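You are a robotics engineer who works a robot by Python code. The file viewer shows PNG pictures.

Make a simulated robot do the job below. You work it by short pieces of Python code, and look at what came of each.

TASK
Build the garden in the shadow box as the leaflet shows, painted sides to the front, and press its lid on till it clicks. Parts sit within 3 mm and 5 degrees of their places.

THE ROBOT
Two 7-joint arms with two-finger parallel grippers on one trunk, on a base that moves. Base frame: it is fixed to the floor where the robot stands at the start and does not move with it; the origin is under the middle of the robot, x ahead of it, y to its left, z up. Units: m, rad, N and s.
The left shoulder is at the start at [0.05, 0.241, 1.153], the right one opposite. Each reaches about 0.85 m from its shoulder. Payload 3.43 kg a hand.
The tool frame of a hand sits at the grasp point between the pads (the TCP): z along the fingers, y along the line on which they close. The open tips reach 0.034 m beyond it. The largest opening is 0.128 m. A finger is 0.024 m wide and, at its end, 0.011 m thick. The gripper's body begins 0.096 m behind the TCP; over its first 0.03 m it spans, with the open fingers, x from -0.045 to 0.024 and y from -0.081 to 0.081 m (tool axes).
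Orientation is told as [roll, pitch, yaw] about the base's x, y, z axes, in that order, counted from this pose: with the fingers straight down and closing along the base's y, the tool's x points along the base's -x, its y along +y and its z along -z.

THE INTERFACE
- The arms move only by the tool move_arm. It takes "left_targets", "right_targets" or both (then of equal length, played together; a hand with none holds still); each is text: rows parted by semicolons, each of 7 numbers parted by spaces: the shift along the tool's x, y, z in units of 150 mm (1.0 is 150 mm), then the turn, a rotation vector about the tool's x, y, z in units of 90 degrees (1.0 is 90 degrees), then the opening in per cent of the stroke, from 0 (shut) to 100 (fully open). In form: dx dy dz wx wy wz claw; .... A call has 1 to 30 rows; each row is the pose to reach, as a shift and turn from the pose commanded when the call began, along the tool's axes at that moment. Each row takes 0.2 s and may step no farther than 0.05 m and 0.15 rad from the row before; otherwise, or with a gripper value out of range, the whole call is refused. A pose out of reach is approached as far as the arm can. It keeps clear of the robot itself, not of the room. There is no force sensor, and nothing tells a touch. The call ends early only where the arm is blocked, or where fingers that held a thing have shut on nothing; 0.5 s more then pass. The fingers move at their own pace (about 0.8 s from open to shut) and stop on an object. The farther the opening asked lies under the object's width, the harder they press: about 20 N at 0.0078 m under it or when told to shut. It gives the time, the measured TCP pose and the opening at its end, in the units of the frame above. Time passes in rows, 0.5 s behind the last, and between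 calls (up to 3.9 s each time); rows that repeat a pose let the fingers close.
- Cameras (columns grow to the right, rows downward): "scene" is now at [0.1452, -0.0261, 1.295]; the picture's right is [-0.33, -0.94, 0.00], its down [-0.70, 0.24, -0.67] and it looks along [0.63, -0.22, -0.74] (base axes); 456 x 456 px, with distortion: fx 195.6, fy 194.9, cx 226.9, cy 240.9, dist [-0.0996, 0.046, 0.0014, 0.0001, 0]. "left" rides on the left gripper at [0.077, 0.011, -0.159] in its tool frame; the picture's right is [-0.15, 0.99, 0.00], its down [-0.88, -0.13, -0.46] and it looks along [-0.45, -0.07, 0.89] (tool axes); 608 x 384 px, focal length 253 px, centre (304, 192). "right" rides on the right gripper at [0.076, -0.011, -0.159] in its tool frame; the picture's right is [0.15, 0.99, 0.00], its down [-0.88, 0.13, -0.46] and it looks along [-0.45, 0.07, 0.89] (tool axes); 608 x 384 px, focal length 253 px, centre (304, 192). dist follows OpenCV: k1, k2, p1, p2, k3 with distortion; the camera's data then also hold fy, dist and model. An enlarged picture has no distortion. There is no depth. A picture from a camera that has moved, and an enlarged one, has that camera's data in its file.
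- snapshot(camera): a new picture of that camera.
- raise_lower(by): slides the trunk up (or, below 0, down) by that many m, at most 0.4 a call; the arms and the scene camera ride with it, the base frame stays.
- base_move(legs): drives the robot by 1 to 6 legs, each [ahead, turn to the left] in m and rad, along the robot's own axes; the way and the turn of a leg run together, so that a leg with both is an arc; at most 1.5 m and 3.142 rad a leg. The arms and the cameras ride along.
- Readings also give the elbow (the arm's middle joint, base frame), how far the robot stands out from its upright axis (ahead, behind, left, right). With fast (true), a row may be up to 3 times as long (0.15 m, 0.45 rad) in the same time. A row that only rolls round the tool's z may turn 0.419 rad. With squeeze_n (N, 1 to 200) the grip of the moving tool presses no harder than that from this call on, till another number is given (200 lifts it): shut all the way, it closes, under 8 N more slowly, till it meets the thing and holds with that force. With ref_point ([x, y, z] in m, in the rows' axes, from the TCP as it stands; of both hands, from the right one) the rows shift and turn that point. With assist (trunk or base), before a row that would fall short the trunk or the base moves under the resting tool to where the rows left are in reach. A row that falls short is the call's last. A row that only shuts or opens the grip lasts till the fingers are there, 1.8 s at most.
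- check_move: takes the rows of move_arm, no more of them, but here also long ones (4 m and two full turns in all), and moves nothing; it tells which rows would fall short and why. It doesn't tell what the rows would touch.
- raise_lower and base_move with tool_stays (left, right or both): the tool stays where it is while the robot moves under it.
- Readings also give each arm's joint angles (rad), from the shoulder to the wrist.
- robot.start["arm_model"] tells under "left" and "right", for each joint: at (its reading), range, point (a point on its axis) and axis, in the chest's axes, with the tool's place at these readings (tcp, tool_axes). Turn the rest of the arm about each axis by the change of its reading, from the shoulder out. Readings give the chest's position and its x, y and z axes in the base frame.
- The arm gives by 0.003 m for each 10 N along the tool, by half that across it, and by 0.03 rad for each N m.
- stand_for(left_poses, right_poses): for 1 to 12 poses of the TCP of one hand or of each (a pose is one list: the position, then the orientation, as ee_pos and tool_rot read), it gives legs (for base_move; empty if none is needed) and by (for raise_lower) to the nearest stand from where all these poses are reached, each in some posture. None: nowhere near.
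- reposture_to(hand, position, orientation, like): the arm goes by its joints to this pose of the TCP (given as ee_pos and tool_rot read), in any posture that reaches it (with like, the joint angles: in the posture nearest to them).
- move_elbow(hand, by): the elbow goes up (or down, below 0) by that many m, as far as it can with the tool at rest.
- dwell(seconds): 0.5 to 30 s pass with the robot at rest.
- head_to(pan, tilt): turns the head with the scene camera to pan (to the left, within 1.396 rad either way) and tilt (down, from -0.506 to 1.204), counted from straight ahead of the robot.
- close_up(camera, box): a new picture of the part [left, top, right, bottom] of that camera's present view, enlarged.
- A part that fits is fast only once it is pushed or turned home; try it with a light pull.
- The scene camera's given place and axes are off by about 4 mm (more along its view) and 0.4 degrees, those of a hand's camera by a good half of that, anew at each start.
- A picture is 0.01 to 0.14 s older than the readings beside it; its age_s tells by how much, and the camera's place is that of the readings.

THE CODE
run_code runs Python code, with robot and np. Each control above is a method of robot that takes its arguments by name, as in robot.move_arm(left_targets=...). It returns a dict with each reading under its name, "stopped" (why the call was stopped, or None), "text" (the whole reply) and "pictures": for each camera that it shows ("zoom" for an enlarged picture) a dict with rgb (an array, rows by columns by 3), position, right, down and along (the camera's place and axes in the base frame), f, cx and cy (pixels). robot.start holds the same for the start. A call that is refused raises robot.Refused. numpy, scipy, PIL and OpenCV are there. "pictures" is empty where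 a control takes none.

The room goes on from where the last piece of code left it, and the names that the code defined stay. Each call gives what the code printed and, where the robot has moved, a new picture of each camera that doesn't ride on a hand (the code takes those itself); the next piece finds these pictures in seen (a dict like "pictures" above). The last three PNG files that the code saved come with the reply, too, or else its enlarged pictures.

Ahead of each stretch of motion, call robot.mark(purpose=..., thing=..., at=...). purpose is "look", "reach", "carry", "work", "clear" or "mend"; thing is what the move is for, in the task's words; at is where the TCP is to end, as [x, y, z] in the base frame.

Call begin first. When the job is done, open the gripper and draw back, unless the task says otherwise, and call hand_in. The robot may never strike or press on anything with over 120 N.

Request:
begin()

```text
The code runs in /workdir/runs/start0.
time_s: 0.0
left_ee_pos: [0.3693, 0.0488, 1.2283]
left_tool_rot: [-0.002, 0.001, 0.004]
left_finger_gap: 0.128
left_joint angles: [2.164, 0.274, -1.314, 1.435, -1.005, 2.011, -1.773]
left_elbow: [0.2984, 0.3057, 1.3256]
right_ee_pos: [0.3497, -0.268, 1.2305]
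right_tool_rot: [0.0, 0.001, 0.001]
right_finger_gap: 0.1279
right_joint angles: [-0.229, 2.403, 0.808, 1.691, 2.456, -1.801, 0.681]
right_elbow: [0.118, -0.438, 1.3841]
trunk travel left (down, up): [-0.324, 0.077]
robot x, y, heading: [-0.002, 0.0005, 0.001]
stands out: [0.415, 0.28, 0.373, 0.514]
chest position: [-0.0, 0.0005, 1.1526]
chest axes: [[1.0, 0.0, 0.0], [0.0, 1.0, 0.0], [0.0, 0.0, 1.0]]
head pan, tilt: [-0.333, 0.84]
at 0 s; pictures: scene
```

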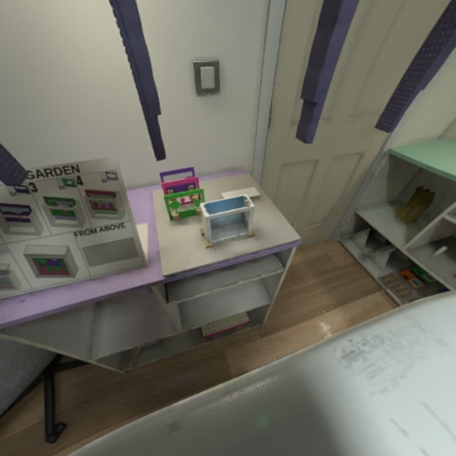

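```python
print(robot.start.keys())
print(robot.start['text'])
print(robot.start['arm_model'])
for k,v in robot.start['pictures'].items():
    print(k,{a:b for a,b in v.items() if a!='rgb'})
r1=robot.close_up(camera='scene',box=[150,150,270,270])
r2=robot.close_up(camera='scene',box=[0,150,150,300])
print({a:b for a,b in r1['pictures']['zoom'].items() if a!='rgb'}, r1['pictures']['zoom']['rgb'].shape)
```

```text
dict_keys(['stopped', 'text', 'time_s', 'left_ee_pos', 'left_tool_rot', 'left_finger_gap', 'left_joint angles', 'left_elbow', 'right_ee_pos', 'right_tool_rot', 'right_finger_gap', 'right_joint angles', 'right_elbow', 'trunk travel left (down, up)', 'robot x, y, heading', 'stands out', 'chest position', 'chest axes', 'head pan, tilt', 'pictures', 'arm_model'])
time_s: 0.0
left_ee_pos: [0.3693, 0.0488, 1.2283]
left_tool_rot: [-0.002, 0.001, 0.004]
left_finger_gap: 0.128
left_joint angles: [2.164, 0.274, -1.314, 1.435, -1.005, 2.011, -1.773]
left_elbow: [0.2984, 0.3057, 1.3256]
right_ee_pos: [0.3497, -0.268, 1.2305]
right_tool_rot: [0.0, 0.001, 0.001]
right_finger_gap: 0.1279
right_joint angles: [-0.229, 2.403, 0.808, 1.691, 2.456, -1.801, 0.681]
right_elbow: [0.118, -0.438, 1.3841]
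trunk travel left (down, up): [-0.324, 0.077]
robot x, y, heading: [-0.002, 0.0005, 0.001]
stands out: [0.415, 0.28, 0.373, 0.514]
chest position: [-0.0, 0.0005, 1.1526]
chest axes: [[1.0, 0.0, 0.0], [0.0, 1.0, 0.0], [0.0, 0.0, 1.0]]
head pan, tilt: [-0.333, 0.84]
{'left': {'at': [2.16334, 0.27489, -1.31458, 1.43518, -1.00601, 2.00992, -1.77378], 'range': [[-1.15192, 2.96706], [-0.40143, 2.56563], [-2.56563, 2.56563], [0.03491, 2.51327], [-2.86234, 2.86234], [-2.00713, 2.00713], [-3.00197, 3.00197]], 'point': [[0.05, 0.1767, 0.0], [0.05, 0.2411, 0.0], [0.1242, 0.2664, 0.05], [0.299, 0.3067, 0.1738], [0.3323, 0.2295, 0.2244], [0.3697, 0.0488, 0.3113], [0.3697, 0.0487, 0.2563]], 'axis': [[0.0, -1.0, 0.0], [-0.5585, 0.0, 0.8295], [-0.7984, -0.2714, -0.5375], [0.5973, -0.2439, -0.764], [-0.1835, 0.8858, -0.4262], [0.9792, 0.203, 0.0002], [-0.0005, 0.0011, 1.0]], 'slides': [False, False, False, False, False, False, False], 'tcp': [0.3698, 0.0486, 0.0753], 'tool_axes': [[-1.0, -0.0015, -0.0005], [-0.0015, 1.0, -0.0011], [0.0005, -0.0011, -1.0]]}, 'right': {'at': [-0.22846, 2.40314, 0.80879, 1.6907, 2.4555, -1.8017, 0.68068], 'range': [[-1.15192, 2.96706], [-0.40143, 2.56563], [-2.56563, 2.56563], [0.03491, 2.51327], [-2.86234, 2.86234], [-2.00713, 2.00713], [-3.00197, 3.00197]], 'point': [[0.05, -0.1768, 0.0], [0.05, -0.2412, 0.0], [0.0656, -0.3038, 0.067], [0.1176, -0.4391, 0.2296], [0.1955, -0.3925, 0.2667], [0.3499, -0.2677, 0.3135], [0.3499, -0.2677, 0.2585]], 'axis': [[0.0, -1.0, 0.0], [-0.974, 0.0, 0.2266], [0.1675, -0.6732, 0.7202], [-0.5994, 0.5105, 0.6166], [0.757, 0.6117, 0.2295], [0.6285, -0.7778, 0.0001], [0.0006, 0.0004, -1.0]], 'slides': [False, False, False, False, False, False, False], 'tcp': [0.35, -0.2676, 0.0775], 'tool_axes': [[-1.0, 0.0011, -0.0006], [0.0011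, 1.0, 0.0004], [0.0006, 0.0004, -1.0]]}}
scene {'position': array([ 0.1452, -0.0261,  1.295 ]), 'right': array([-0.3274, -0.9449,  0.    ]), 'down': array([-0.7031,  0.2437, -0.668 ]), 'along': array([ 0.6312, -0.2187, -0.7442]), 'f': 195.6, 'cx': 226.9, 'cy': 240.9, 'fy': 194.9, 'dist': array([-0.0996,  0.046 ,  0.0014,  0.0001,  0.    ]), 'model': 'radial', 'age_s': 0.021}
right {'position': array([ 0.2729, -0.2795,  1.3904]), 'right': array([-1.458e-01,  9.893e-01, -2.000e-04]), 'down': array([0.8795, 0.1298, 0.4579]), 'along': array([ 0.453 ,  0.0665, -0.889 ]), 'f': 252.8, 'cx': 304.0, 'cy': 192.0, 'age_s': 0.023}
left {'position': array([0.2924, 0.0573, 1.3883]), 'right': array([ 0.1433,  0.9896, -0.0012]), 'down': array([ 0.8809, -0.1271,  0.4559]), 'along': array([ 0.451 , -0.0664, -0.89  ]), 'f': 252.8, 'cx': 304.0, 'cy': 192.0, 'age_s': 0.021}
{'position': array([ 0.1452, -0.0261,  1.295 ]), 'right': array([-0.3274, -0.9449,  0.    ]), 'down': array([-0.7031,  0.2437, -0.668 ]), 'along': array([ 0.6312, -0.2187, -0.7442]), 'f': 718.4, 'cx': 292.8, 'cy': 347.2, 'age_s': 0.021} (456, 456, 3)
at 0 s; pictures: 002_zoom.png, 003_zoom.png
```

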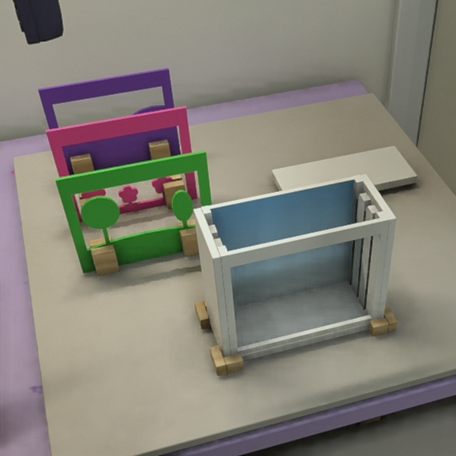

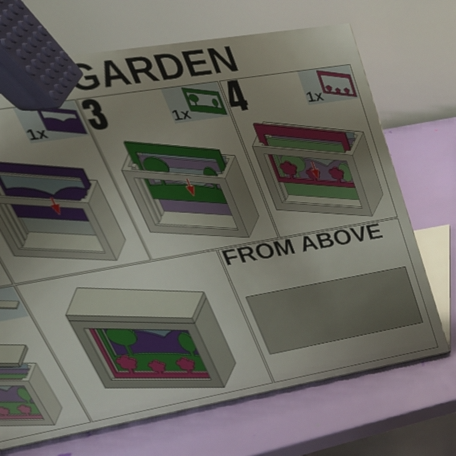

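```python
from PIL import Image
import cv2
def save(p,name,s=1):
    im=Image.fromarray(p['rgb'])
    if s!=1: im=im.resize((int(im.width*s),int(im.height*s)),Image.BICUBIC)
    im.save(name)
L0=robot.snapshot(camera='left')['pictures']['left']
R0=robot.snapshot(camera='right')['pictures']['right']
save(L0,'L0.png',2);save(R0,'R0.png',2)
S0=robot.start['pictures']['scene']
Z0=r1['pictures']['zoom']
```

```text
at 0 s; pictures: L0.png, R0.png
```

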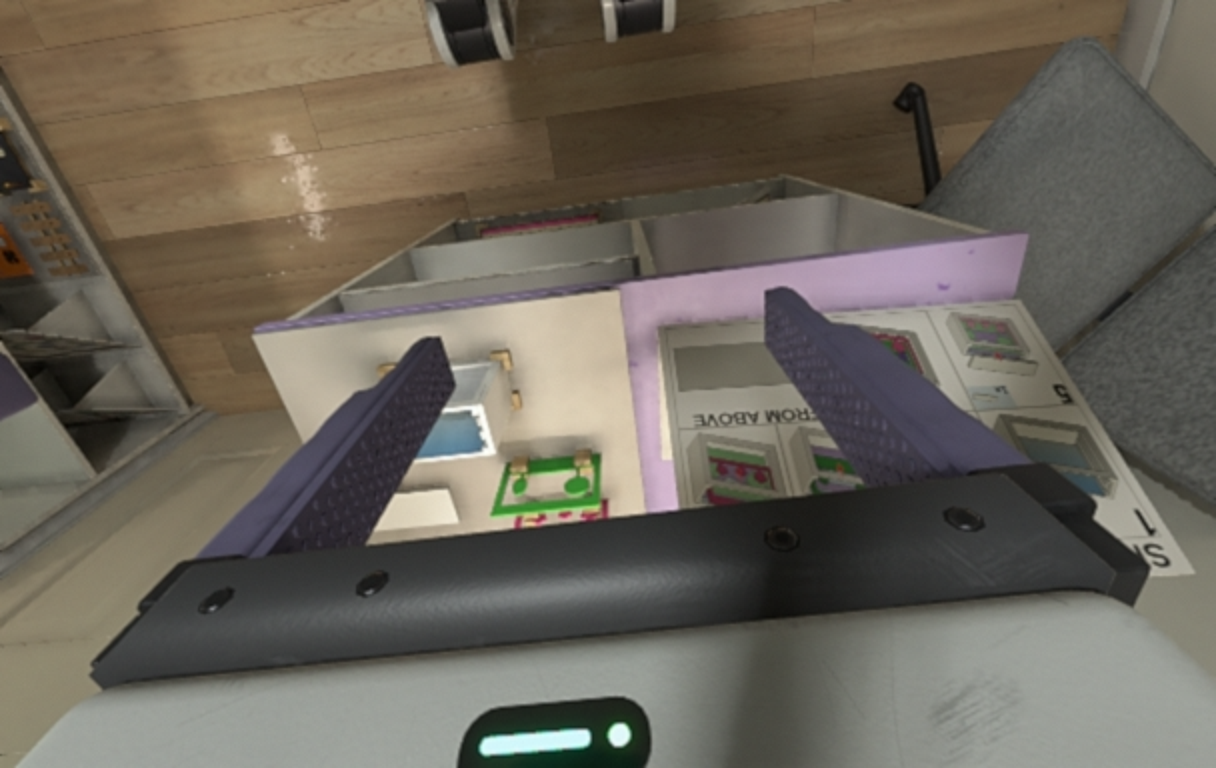

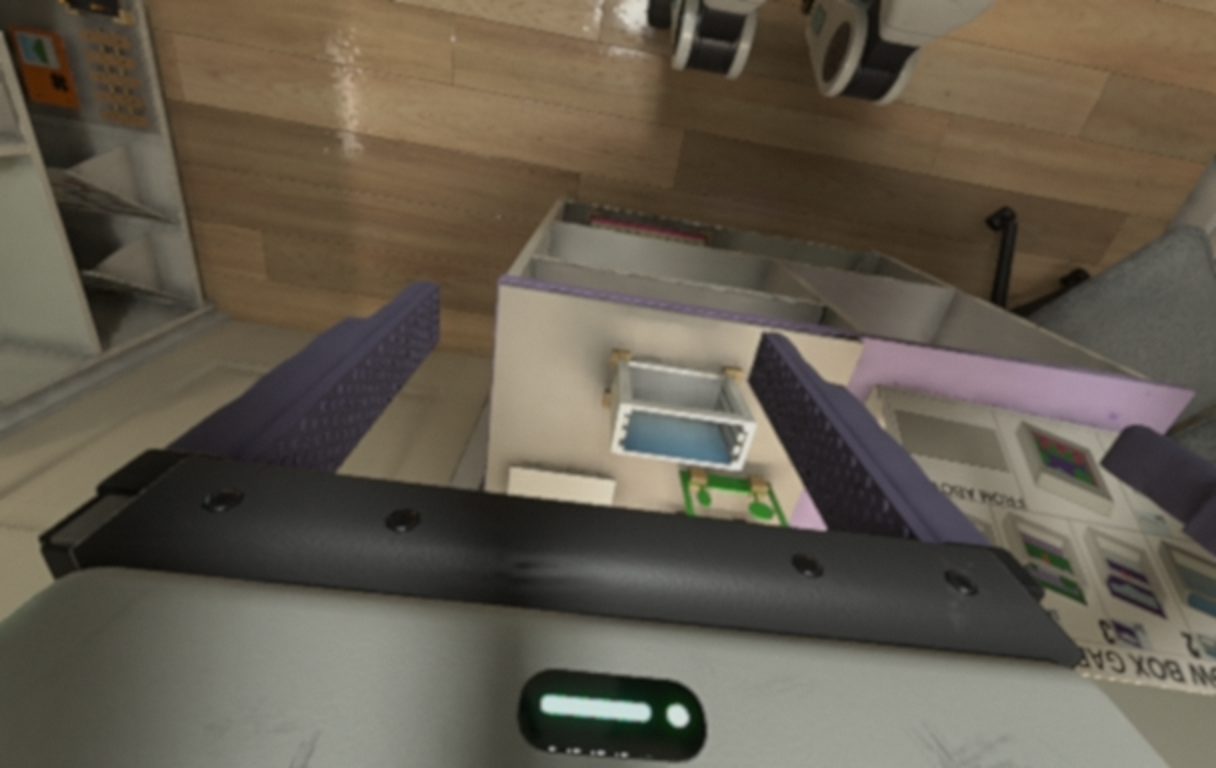

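```python
Za=robot.close_up(camera='scene',box=[145,155,221,231])['pictures']['zoom']
Zb=robot.close_up(camera='scene',box=[190,178,266,254])['pictures']['zoom']
robot.mark(purpose='look',thing='leaflet',at=[0.3497,-0.268,1.2305])
r=robot.head_to(pan=0.35,tilt=0.75)
print(r['text'])
S1=robot.snapshot(camera='scene')['pictures']['scene']
save(Za,'Za.png',2);save(Zb,'Zb.png',2)
```

```text
time_s: 1.5
left_ee_pos: [0.3693, 0.0487, 1.2283]
left_tool_rot: [-0.002, 0.001, 0.004]
left_finger_gap: 0.128
left_joint angles: [2.164, 0.274, -1.314, 1.435, -1.005, 2.011, -1.773]
left_elbow: [0.2984, 0.3057, 1.3256]
right_ee_pos: [0.3497, -0.268, 1.2305]
right_tool_rot: [0.0, 0.001, 0.001]
right_finger_gap: 0.1279
right_joint angles: [-0.229, 2.403, 0.808, 1.691, 2.456, -1.801, 0.681]
right_elbow: [0.118, -0.438, 1.3841]
trunk travel left (down, up): [-0.324, 0.077]
robot x, y, heading: [-0.002, 0.0005, 0.001]
stands out: [0.415, 0.28, 0.373, 0.514]
chest position: [-0.0, 0.0005, 1.1526]
chest axes: [[1.0, 0.0, 0.0], [0.0, 1.0, 0.0], [0.0, 0.0, 1.0]]
head pan, tilt: [0.351, 0.75]
at 1 s; pictures: scene, Za.png, Zb.png
```

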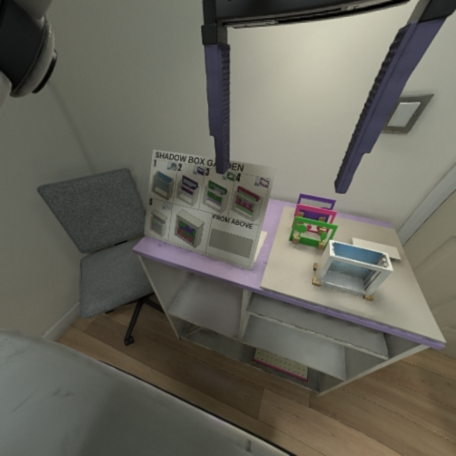

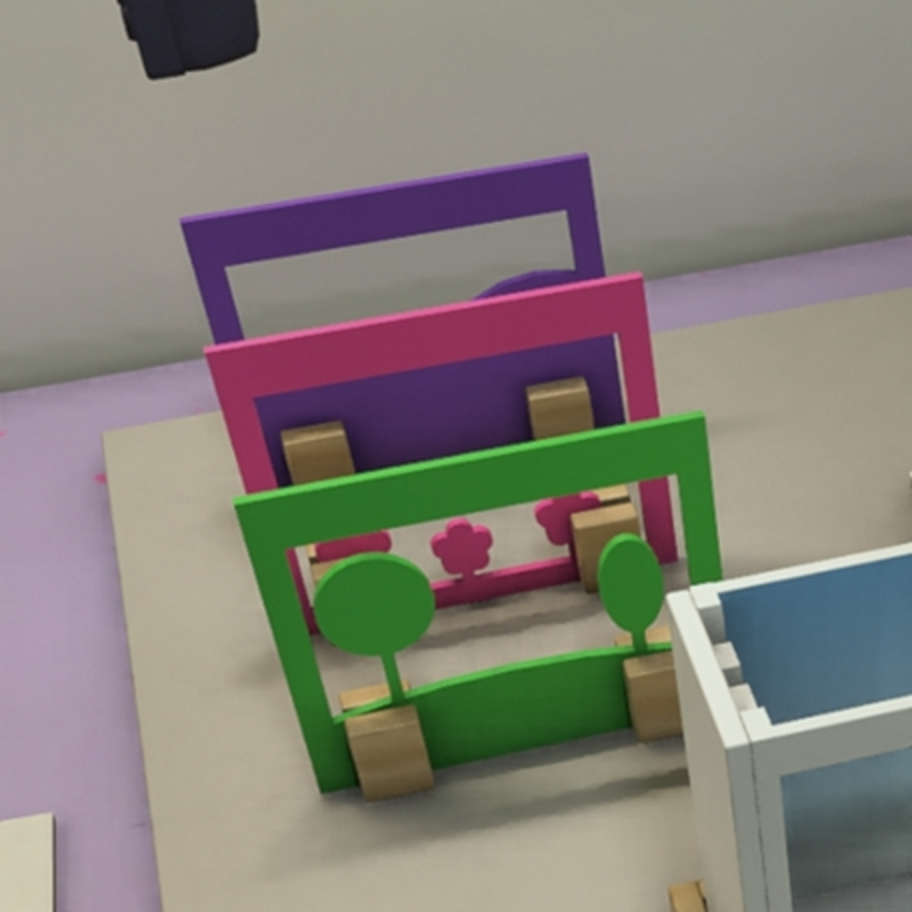

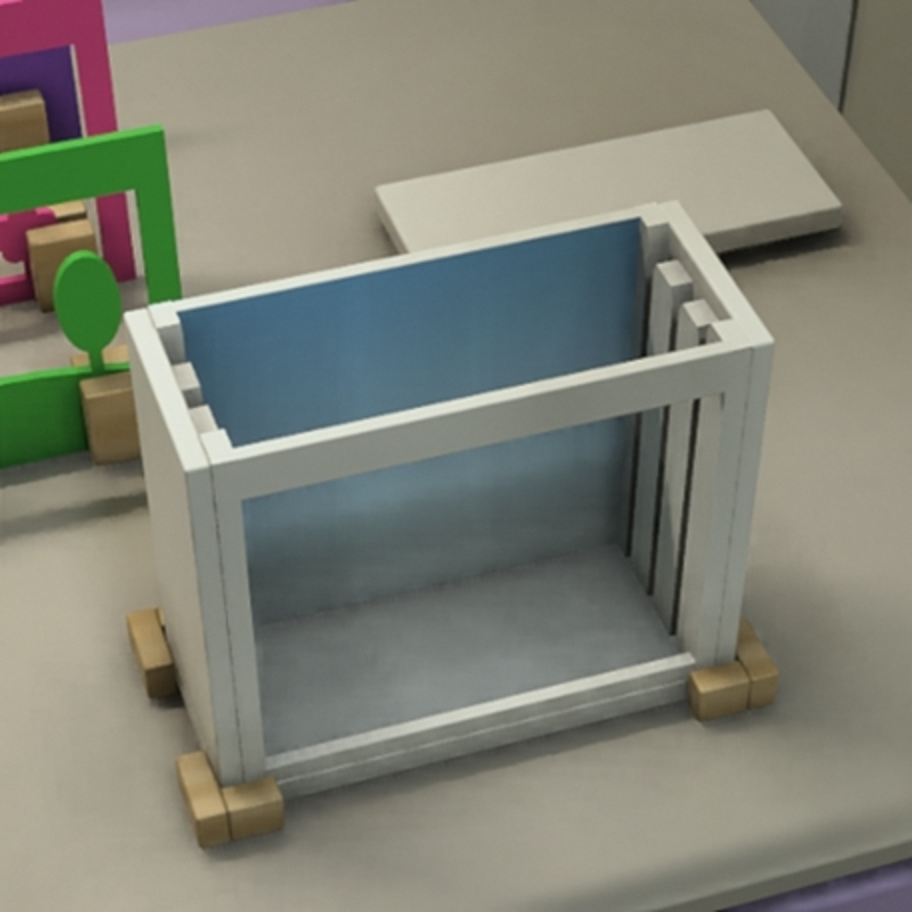

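```python
def zoom(cam,box): return robot.close_up(camera=cam,box=box)['pictures']['zoom']
a=zoom('scene',[140,145,210,215]);b=zoom('scene',[200,155,275,230]);c=zoom('scene',[140,190,215,265])
save(a,'a.png',2);save(b,'b.png',2);save(c,'c.png',2)
```

```text
at 1 s; pictures: a.png, b.png, c.png
```

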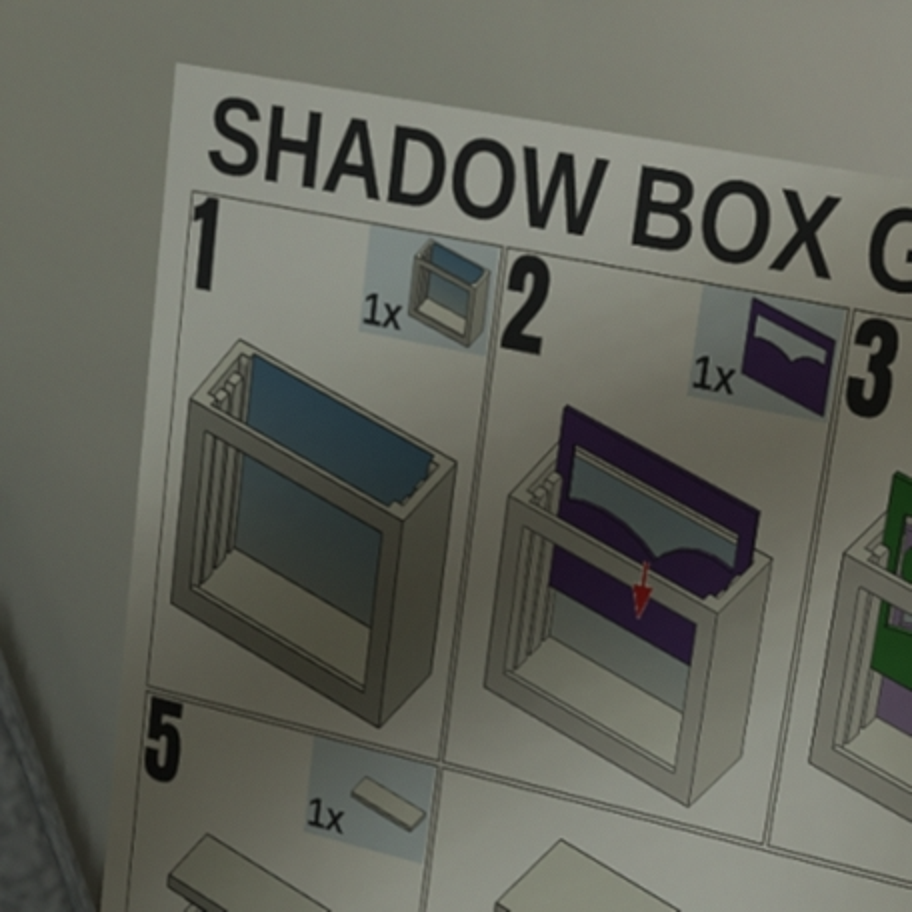

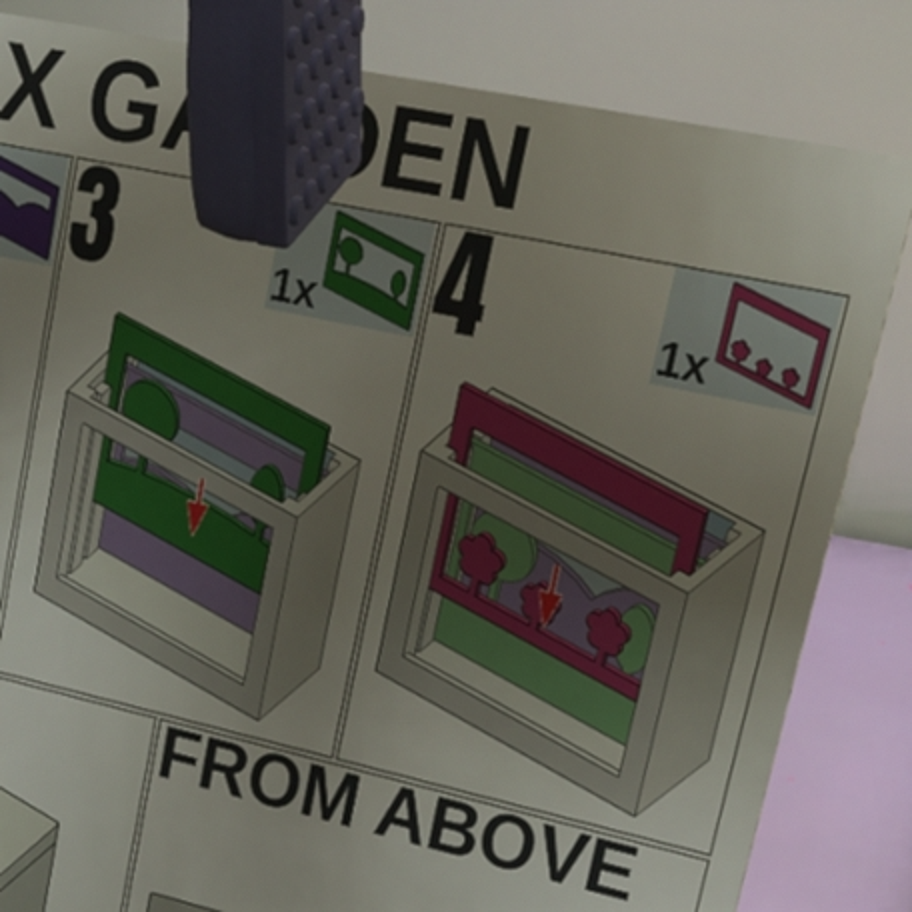

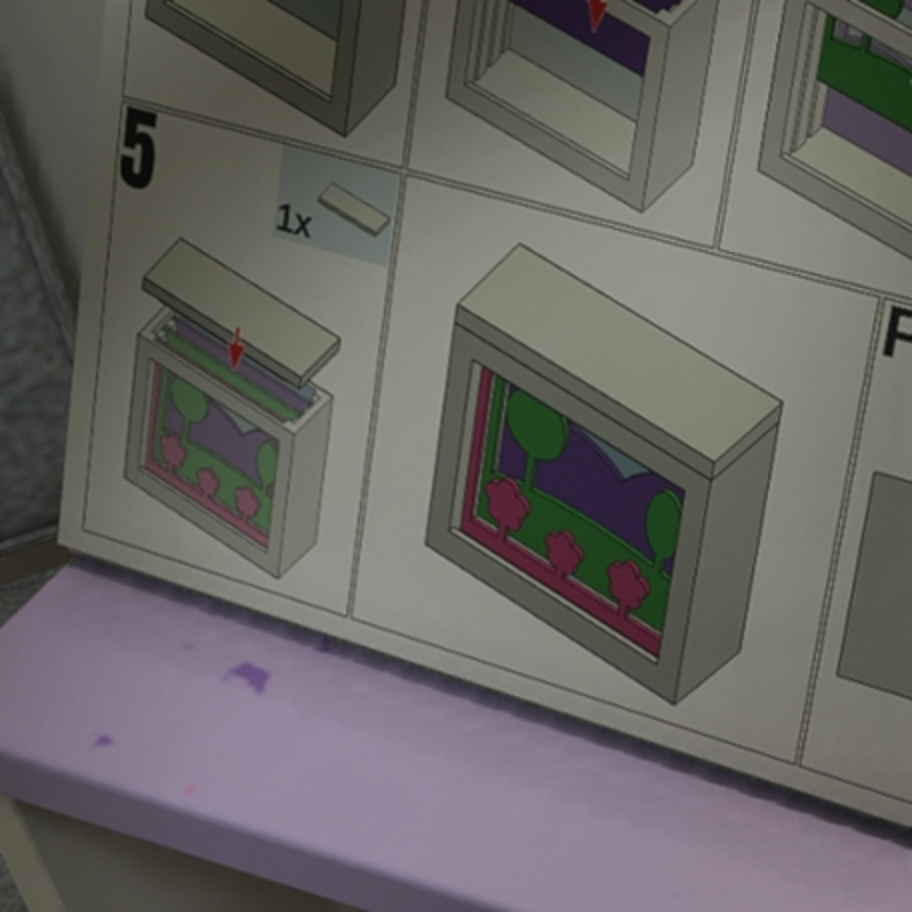

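```python
Zc=zoom('scene',[278,182,354,258]);Zd=zoom('scene',[310,222,405,317])
RZ=zoom('right',[240,160,410,270]);LZ=zoom('left',[170,160,330,270])
for p in (Zc,Zd,RZ,LZ): print({a:b for a,b in p.items() if a!='rgb'},p['rgb'].shape)
save(Zc,'a.png',2);save(Zd,'b.png',2);save(RZ,'c.png',2)
```

```text
{'position': array([0.1486, 0.0288, 1.3023]), 'right': array([ 0.3444, -0.9388,  0.    ]), 'down': array([-0.6404, -0.2349, -0.7312]), 'along': array([ 0.6865,  0.2518, -0.6821]), 'f': 1098.7, 'cx': -289.3, 'cy': 352.1, 'age_s': 0.018} (456, 456, 3)
{'position': array([0.1486, 0.0288, 1.3023]), 'right': array([ 0.3444, -0.9388,  0.    ]), 'down': array([-0.6404, -0.2349, -0.7312]), 'along': array([ 0.6865,  0.2518, -0.6821]), 'f': 862.4, 'cx': -373.4, 'cy': 95.5, 'age_s': 0.018} (456, 456, 3)
{'position': array([ 0.2729, -0.2795,  1.3904]), 'right': array([-1.459e-01,  9.893e-01, -2.000e-04]), 'down': array([0.8795, 0.1298, 0.4579]), 'along': array([ 0.453 ,  0.0666, -0.889 ]), 'f': 882.6, 'cx': 230.7, 'cy': 111.7, 'age_s': 0.02} (384, 608, 3)
{'position': array([0.2924, 0.0573, 1.3883]), 'right': array([ 0.1434,  0.9896, -0.0012]), 'down': array([ 0.8809, -0.1272,  0.4559]), 'along': array([ 0.4511, -0.0664, -0.89  ]), 'f': 882.6, 'cx': 492.5, 'cy': 111.7, 'age_s': 0.018} (384, 608, 3)
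at 1 s; pictures: a.png, b.png, c.png
```

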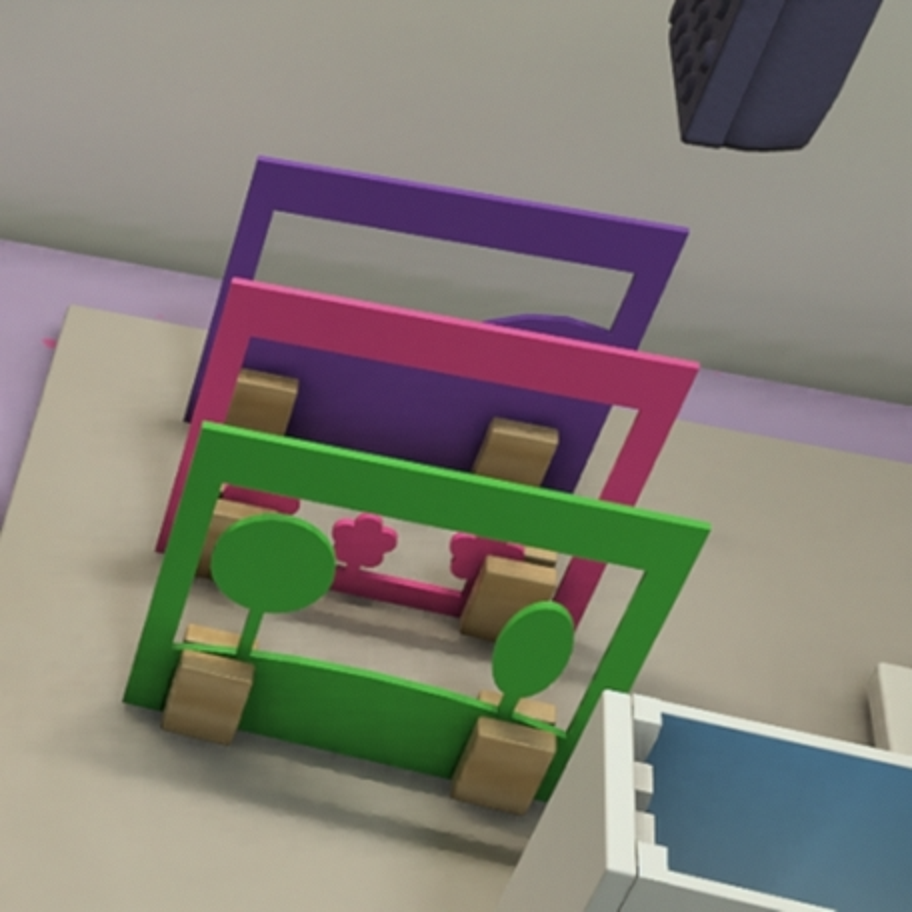

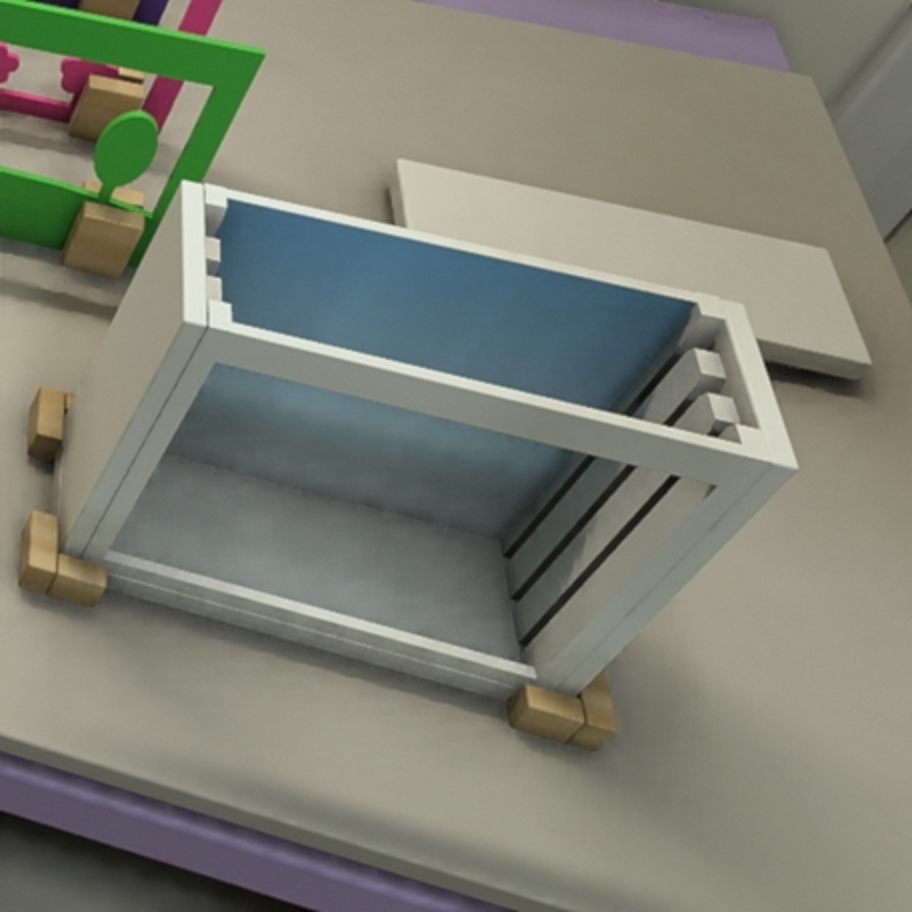

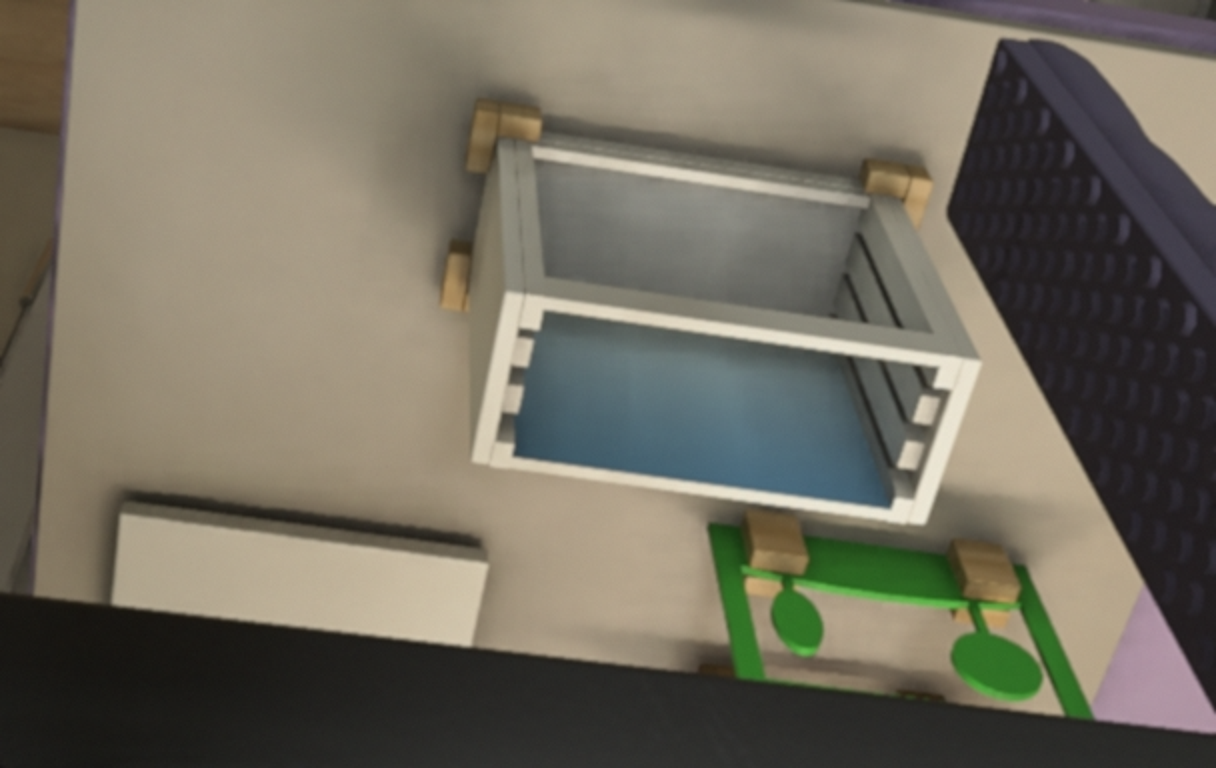

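```python
a=zoom('scene',[170,158,210,198])
save(LZ,'a.png',2);save(a,'b.png',2)
```

```text
at 1 s; pictures: a.png, b.png
```

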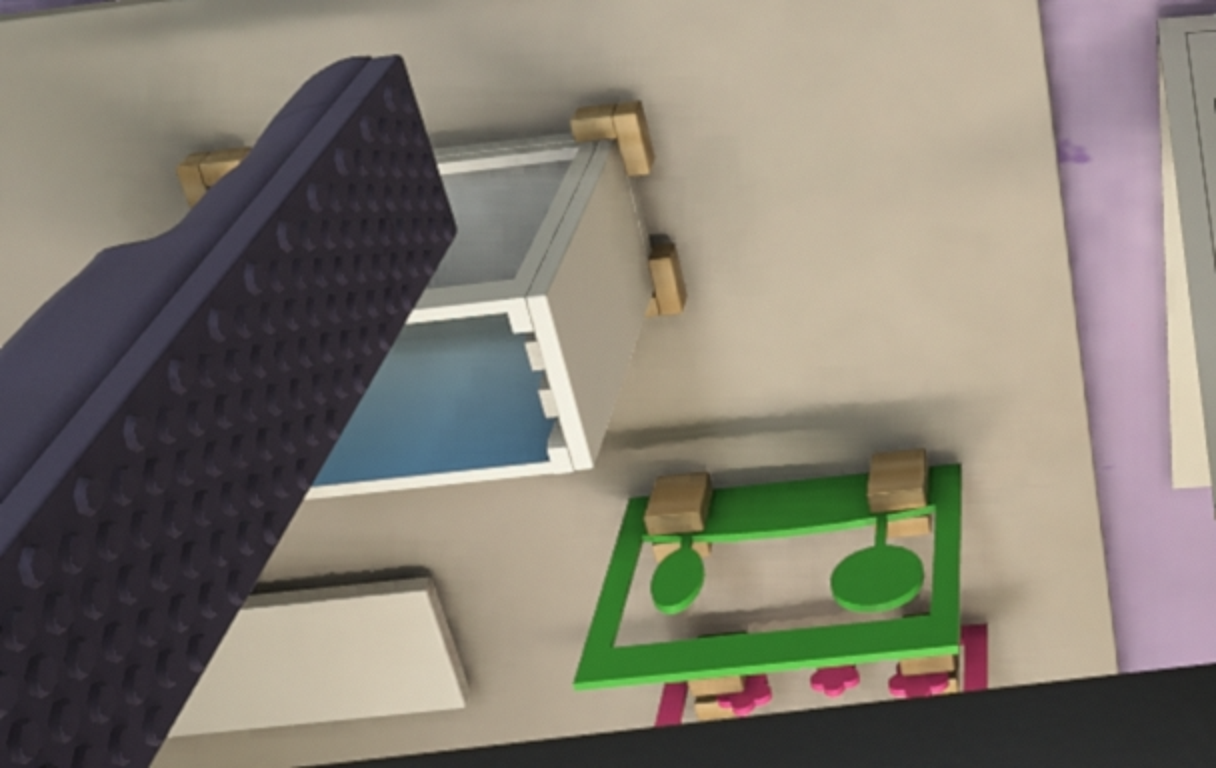

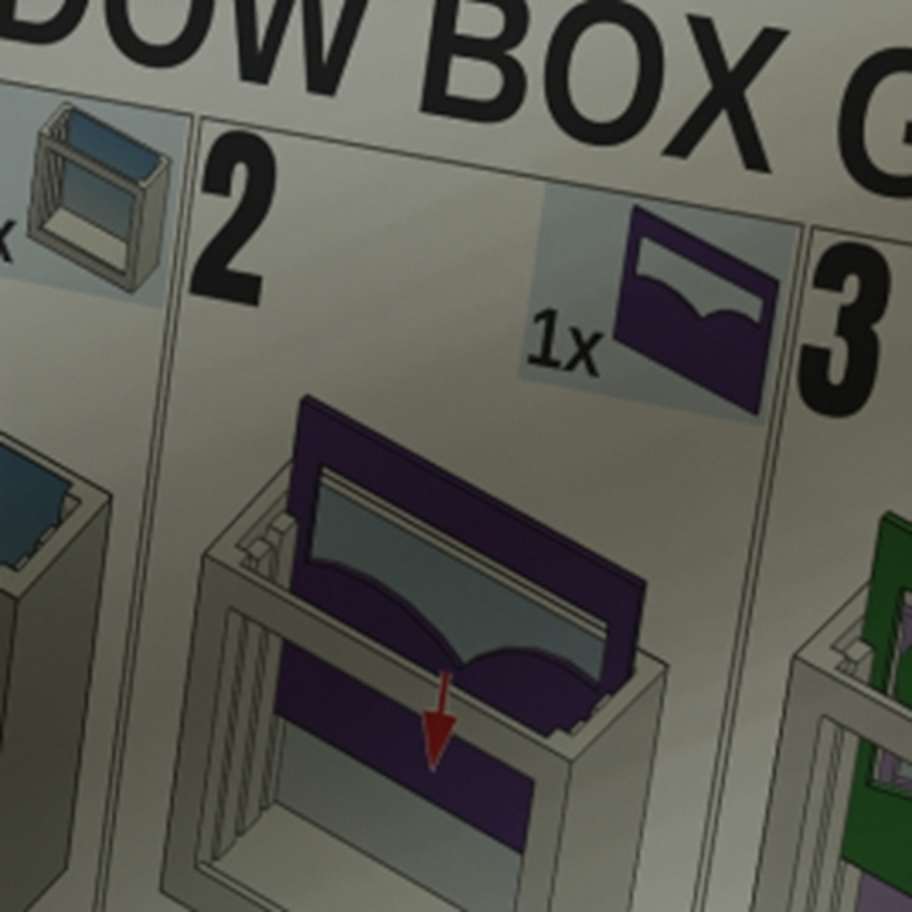

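```python
np.set_printoptions(precision=4,suppress=True)
def ray(p,u,v,s=2):
    u=u/s;v=v/s
    d=np.array(p['along'])+np.array(p['right'])*(u-p['cx'])/p['f']+np.array(p['down'])*(v-p['cy'])/p.get('fy',p['f'])
    return np.array(p['position']),d/np.linalg.norm(d)
def tri(obs,s=2):
    A=np.zeros((3,3));b=np.zeros(3);rs=[]
    for p,u,v in obs:
        o,d=ray(p,u,v,s);M=np.eye(3)-np.outer(d,d);A+=M;b+=M@o;rs.append((o,M))
    x=np.linalg.solve(A,b)
    return x,np.array([np.linalg.norm(M@(x-o)) for o,M in rs])
def onz(p,u,v,z,s=2):
    o,d=ray(p,u,v,s);return o+d*(z-o[2])/d[2]
def proj(p,X,s=2):
    d=np.array(X)-p['position'];z=d@p['along']
    return s*np.stack([p['cx']+p['f']*(d@p['right'])/z,p['cy']+p['f']*(d@p['down'])/z],-1)
P={'FL':[(Zb,185,471),(Zd,184,322),(RZ,980,360),(LZ,546,295)],
'FR':[(Zb,773,343),(Zd,797,467),(RZ,505,291)],
'BR':[(Zb,677,201),(Zd,742,305),(RZ,473,461)],
'BL':[(Zb,125,314),(Zd,182,181),(RZ,925,523),(LZ,591,468)],
'gL':[(Za,236,500),(Zc,203,423),(LZ,958,652)],
'gR':[(Za,703,412),(Zc,710,524),(LZ,574,688)],
'gLb':[(Za,322,793),(Zc,123,701),(LZ,961,464),(RZ,1027,566)],
'gRb':[(LZ,630,498),(RZ,708,523)],
'pL':[(Za,205,349),(Zc,233,279)],'pR':[(Za,641,272),(Zc,698,363)],
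'uL':[(Za,181,219),(Zc,258,157)],'uR':[(Za,588,153),(Zc,688,229)],
'lidBL':[(Zb,376,187),(Zd,398,159),(LZ,465,707)],
'lidFL':[(RZ,488,563),(LZ,428,588)],
'lidFR':[(Zb,842,206),(Zd,872,364),(RZ,120,513)],
'lidBR':[(Zb,768,110),(Zd,826,249)],
'blk':[(Zb,202,846),(Zd,20,587),(LZ,640,101)],
}
for k,o in P.items(): print(k,*tri(o))
```

```text
FL [ 0.5108 -0.0953  0.9723] [0.0017 0.0053 0.0046 0.0026]
FR [ 0.5101 -0.2305  0.973 ] [0.0008 0.0053 0.0058]
BR [ 0.5663 -0.231   0.9734] [0.001  0.005  0.0055]
BL [ 0.5669 -0.0962  0.9731] [0.0012 0.0056 0.0045 0.0022]
gL [ 0.6513 -0.0034  0.9676] [0.003  0.0035 0.0008]
gR [ 0.6455 -0.1219  0.9712] [0.003  0.0035 0.0008]
gLb [ 0.6579 -0.0051  0.8611] [0.0011 0.0057 0.0025 0.0041]
gRb [ 0.6583 -0.1292  0.8529] [0.0001 0.0001]
pL [ 0.7828 -0.0046  0.9347] [0.0017 0.0017]
pR [ 0.7875 -0.1379  0.9321] [0.0015 0.0015]
uL [ 0.8663 -0.0057  0.9332] [0.0017 0.0017]
uR [ 0.8688 -0.1391  0.9319] [0.0015 0.0015]
lidBL [ 0.7186 -0.2001  0.8884] [0.0032 0.0035 0.001 ]
lidFL [ 0.6799 -0.2096  0.8642] [0.0002 0.0002]
lidFR [ 0.6772 -0.3423  0.8742] [0.0012 0.0058 0.0068]
lidBR [ 0.7867 -0.3706  0.8398] [0.0016 0.0016]
blk [ 0.4959 -0.0839  0.873 ] [0.003  0.0029 0.0012]
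at 1 s; pictures: none, as the robot has not moved
```

```python
for k in ['gL','gR','pL','pR','uL','uR']:
    print(k,[onz(*o,0.965) for o in P[k]])
print('edge',onz(R0,500,277,0.855),onz(R0,1192,391,0.855),onz(L0,255,328,0.855),onz(L0,1027,235,0.855))
print('floor edge',onz(R0,560,200,0),onz(L0,785,175,0))
print('wheels',onz(R0,705,75,0.07),onz(R0,865,100,0.2),onz(L0,480,62,0.07),onz(L0,640,38,0.07))
for yaw in (np.pi/2,-np.pi/2):
    poses=[[0.80,-0.065,0.99,0,0,yaw],[0.80,-0.065,1.11,0,0,yaw],[0.525,-0.163,0.99,0,0,yaw],[0.525,-0.163,1.11,0,0,yaw],[0.71,-0.28,0.9,0,0,yaw]]
    print(yaw,robot.stand_for(right_poses=poses)['text'])
    print(yaw,robot.stand_for(left_poses=poses)['text'])
```

```text
gL [array([ 0.6525, -0.006 ,  0.965 ]), array([ 0.6592, -0.001 ,  0.965 ]), array([ 0.6524, -0.0038,  0.965 ])]
gR [array([ 0.6524, -0.1262,  0.965 ]), array([ 0.6588, -0.1227,  0.965 ]), array([ 0.6496, -0.1243,  0.965 ])]
pL [array([ 0.726 , -0.0063,  0.965 ]), array([ 0.7336, -0.0021,  0.965 ])]
pR [array([ 0.7266, -0.1273,  0.965 ]), array([ 0.7336, -0.1237,  0.965 ])]
uL [array([ 0.7995, -0.0074,  0.965 ]), array([ 0.8077, -0.003 ,  0.965 ])]
uR [array([ 0.7997, -0.1283,  0.965 ]), array([ 0.8075, -0.1248,  0.965 ])]
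edge [ 0.4347 -0.3731  0.855 ] [0.4529 0.4549 0.855 ] [ 0.4362 -0.3645  0.855 ] [0.4537 0.4688 0.855 ]
floor edge [ 0.4662 -0.3778  0.    ] [0.4687 0.4853 0.    ]
wheels [ 0.1458 -0.0796  0.07  ] [0.1533 0.2361 0.2   ] [ 0.129  -0.2063  0.07  ] [0.1358 0.1486 0.07  ]
1.5707963267948966 legs: [[0.0, 0.464], [0.1677, 0.0], [0.0, 0.059]]
by: 0.0
1.5707963267948966 legs: [[0.15, 0.0], [0.0, -1.047]]
by: 0.0
-1.5707963267948966 legs: [[0.0, 0.464], [0.1677, 0.0], [0.0, 0.059]]
by: 0.0
-1.5707963267948966 legs: [[0.15, 0.0], [0.0, -1.047]]
by: 0.0
at 1 s; pictures: scene
```

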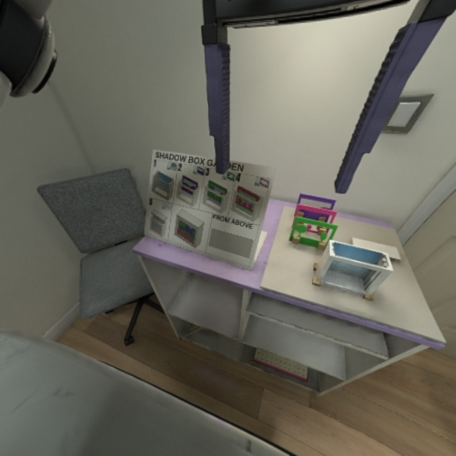

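```python
from scipy.spatial.transform import Rotation as Rot
from scipy.optimize import least_squares
print('knees',tri([(R0,705,78),(L0,480,64)]),tri([(R0,865,102),(L0,640,38)]))
AM=robot.start['arm_model']
def fk(hand,q,allp=False):
    m=AM[hand];R=np.eye(3);t=np.zeros(3);pts=[]
    for i in range(7):
        a=np.array(m['axis'][i]);a/=np.linalg.norm(a);p=np.array(m['point'][i])
        pts.append(R@p+t)
        Ri=Rot.from_rotvec(a*(q[i]-m['at'][i])).as_matrix()
        t=R@(p-Ri@p)+t;R=R@Ri
    out=(R@np.array(m['tcp'])+t,R@np.array(m['tool_axes']).T)
    return out+(pts,) if allp else out
R00=np.diag([-1.,1,-1])
def Rof(rpy): return Rot.from_euler('xyz',rpy).as_matrix()@R00
def rpyof(R): return Rot.from_matrix(R@R00).as_euler('xyz')
def ik(hand,pos,R,base,q0,cz=1.1526):
    Rb=Rot.from_euler('z',base[2]).as_matrix()
    p=Rb.T@(np.array(pos)-[base[0],base[1],cz]);Rl=Rb.T@R
    rg=np.array(AM[hand]['range'])
    def f(q):
        a,b=fk(hand,q);return np.r_[a-p,0.3*Rot.from_matrix(b@Rl.T).as_rotvec(),0.002*(q-q0)]
    s=least_squares(f,np.clip(q0,rg[:,0]+1e-3,rg[:,1]-1e-3),bounds=(rg[:,0],rg[:,1]))
    return s.x,np.linalg.norm(s.fun[:6]),Rb@fk(hand,s.x,True)[2][3]+[base[0],base[1],cz]
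for base in ([0.2,0,0],[0.178,0.018,0.2]):
  print(base)
  q=np.array(AM['right']['at'])
  for pos in [[0.7,-0.1,1.12],[0.803,-0.065,1.05],[0.803,-0.065,0.99],[0.803,-0.065,1.11],[0.525,-0.163,1.11],[0.525,-0.163,0.99],[0.71,-0.28,0.9]]:
    q,e,el=ik('right',pos,Rof([0,0,-np.pi/2]),base,q);print(pos,q,round(e,4),el)
lt=zoom('scene',[200,140,290,230]);save(lt,'a.png',2)
save(zoom('right',[290,0,490,100]),'b.png',2)
```

```text
knees (array([ 0.1812, -0.1338,  0.4373]), array([0.004, 0.004])) (array([0.183, 0.121, 0.468]), array([0.0001, 0.0001]))
[0.2, 0, 0]
[0.7, -0.1, 1.12] [-1.1354  2.5656  1.5697  1.5582  1.9328 -1.6966  2.5955] 0.0537 [ 0.4956 -0.3932  1.2668]
[0.803, -0.065, 1.05] [-1.1519  2.5656  1.3396  1.4985  1.9025 -1.3648  2.4593] 0.1164 [ 0.499  -0.3936  1.2584]
[0.803, -0.065, 0.99] [-1.1519  2.5656  1.203   1.5507  1.9083 -1.2224  2.4636] 0.1174 [ 0.4997 -0.3943  1.2559]
[0.803, -0.065, 1.11] [-1.1519  2.5656  1.4762  1.4497  1.8883 -1.4948  2.4565] 0.1223 [ 0.4981 -0.3933  1.261 ]
[0.525, -0.163, 1.11] [-0.9044  2.3598  1.5094  2.0728  2.1837 -1.699   2.8873] 0.0 [ 0.4347 -0.4454  1.2963]
[0.525, -0.163, 0.99] [-1.1085  2.3227  1.3529  2.2651  1.8917 -1.4715  2.9665] 0.0 [ 0.4542 -0.4542  1.2495]
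[0.71, -0.28, 0.9] [-1.1519  2.409   0.8861  1.5595  1.9059 -1.1988  2.227 ] 0.0 [ 0.4751 -0.4369  1.239 ]
[0.178, 0.018, 0.2]
[0.7, -0.1, 1.12] [-0.7715  2.5656  0.9928  1.4477  2.2185 -1.5911  2.4528] 0.0001 [ 0.4972 -0.3213  1.3378]
[0.803, -0.065, 1.05] [-1.1519  2.5656  1.2793  1.2452  1.9123 -1.5482  2.3993] 0.0409 [ 0.5496 -0.3086  1.2573]
[0.803, -0.065, 0.99] [-1.1519  2.5656  1.1106  1.3108  1.9611 -1.3745  2.4025] 0.041 [ 0.5505 -0.3095  1.2542]
[0.803, -0.065, 1.11] [-1.1519  2.5656  1.4529  1.1918  1.8509 -1.7041  2.3983] 0.0488 [ 0.5485 -0.3082  1.2606]
[0.525, -0.163, 1.11] [-0.8898  2.0668  1.5359  2.1733  2.1714 -1.8378  2.9465] 0.0 [ 0.4533 -0.4407  1.256 ]
[0.525, -0.163, 0.99] [-1.1081  1.9753  1.3722  2.3779  1.8595 -1.6001  2.9686] 0.0 [ 0.4545 -0.4549  1.2116]
[0.71, -0.28, 0.9] [-1.1519  2.0258  0.9642  1.66    1.7344 -1.3329  2.2403] 0.0 [ 0.4685 -0.4459  1.2036]
at 1 s; pictures: a.png, b.png
```

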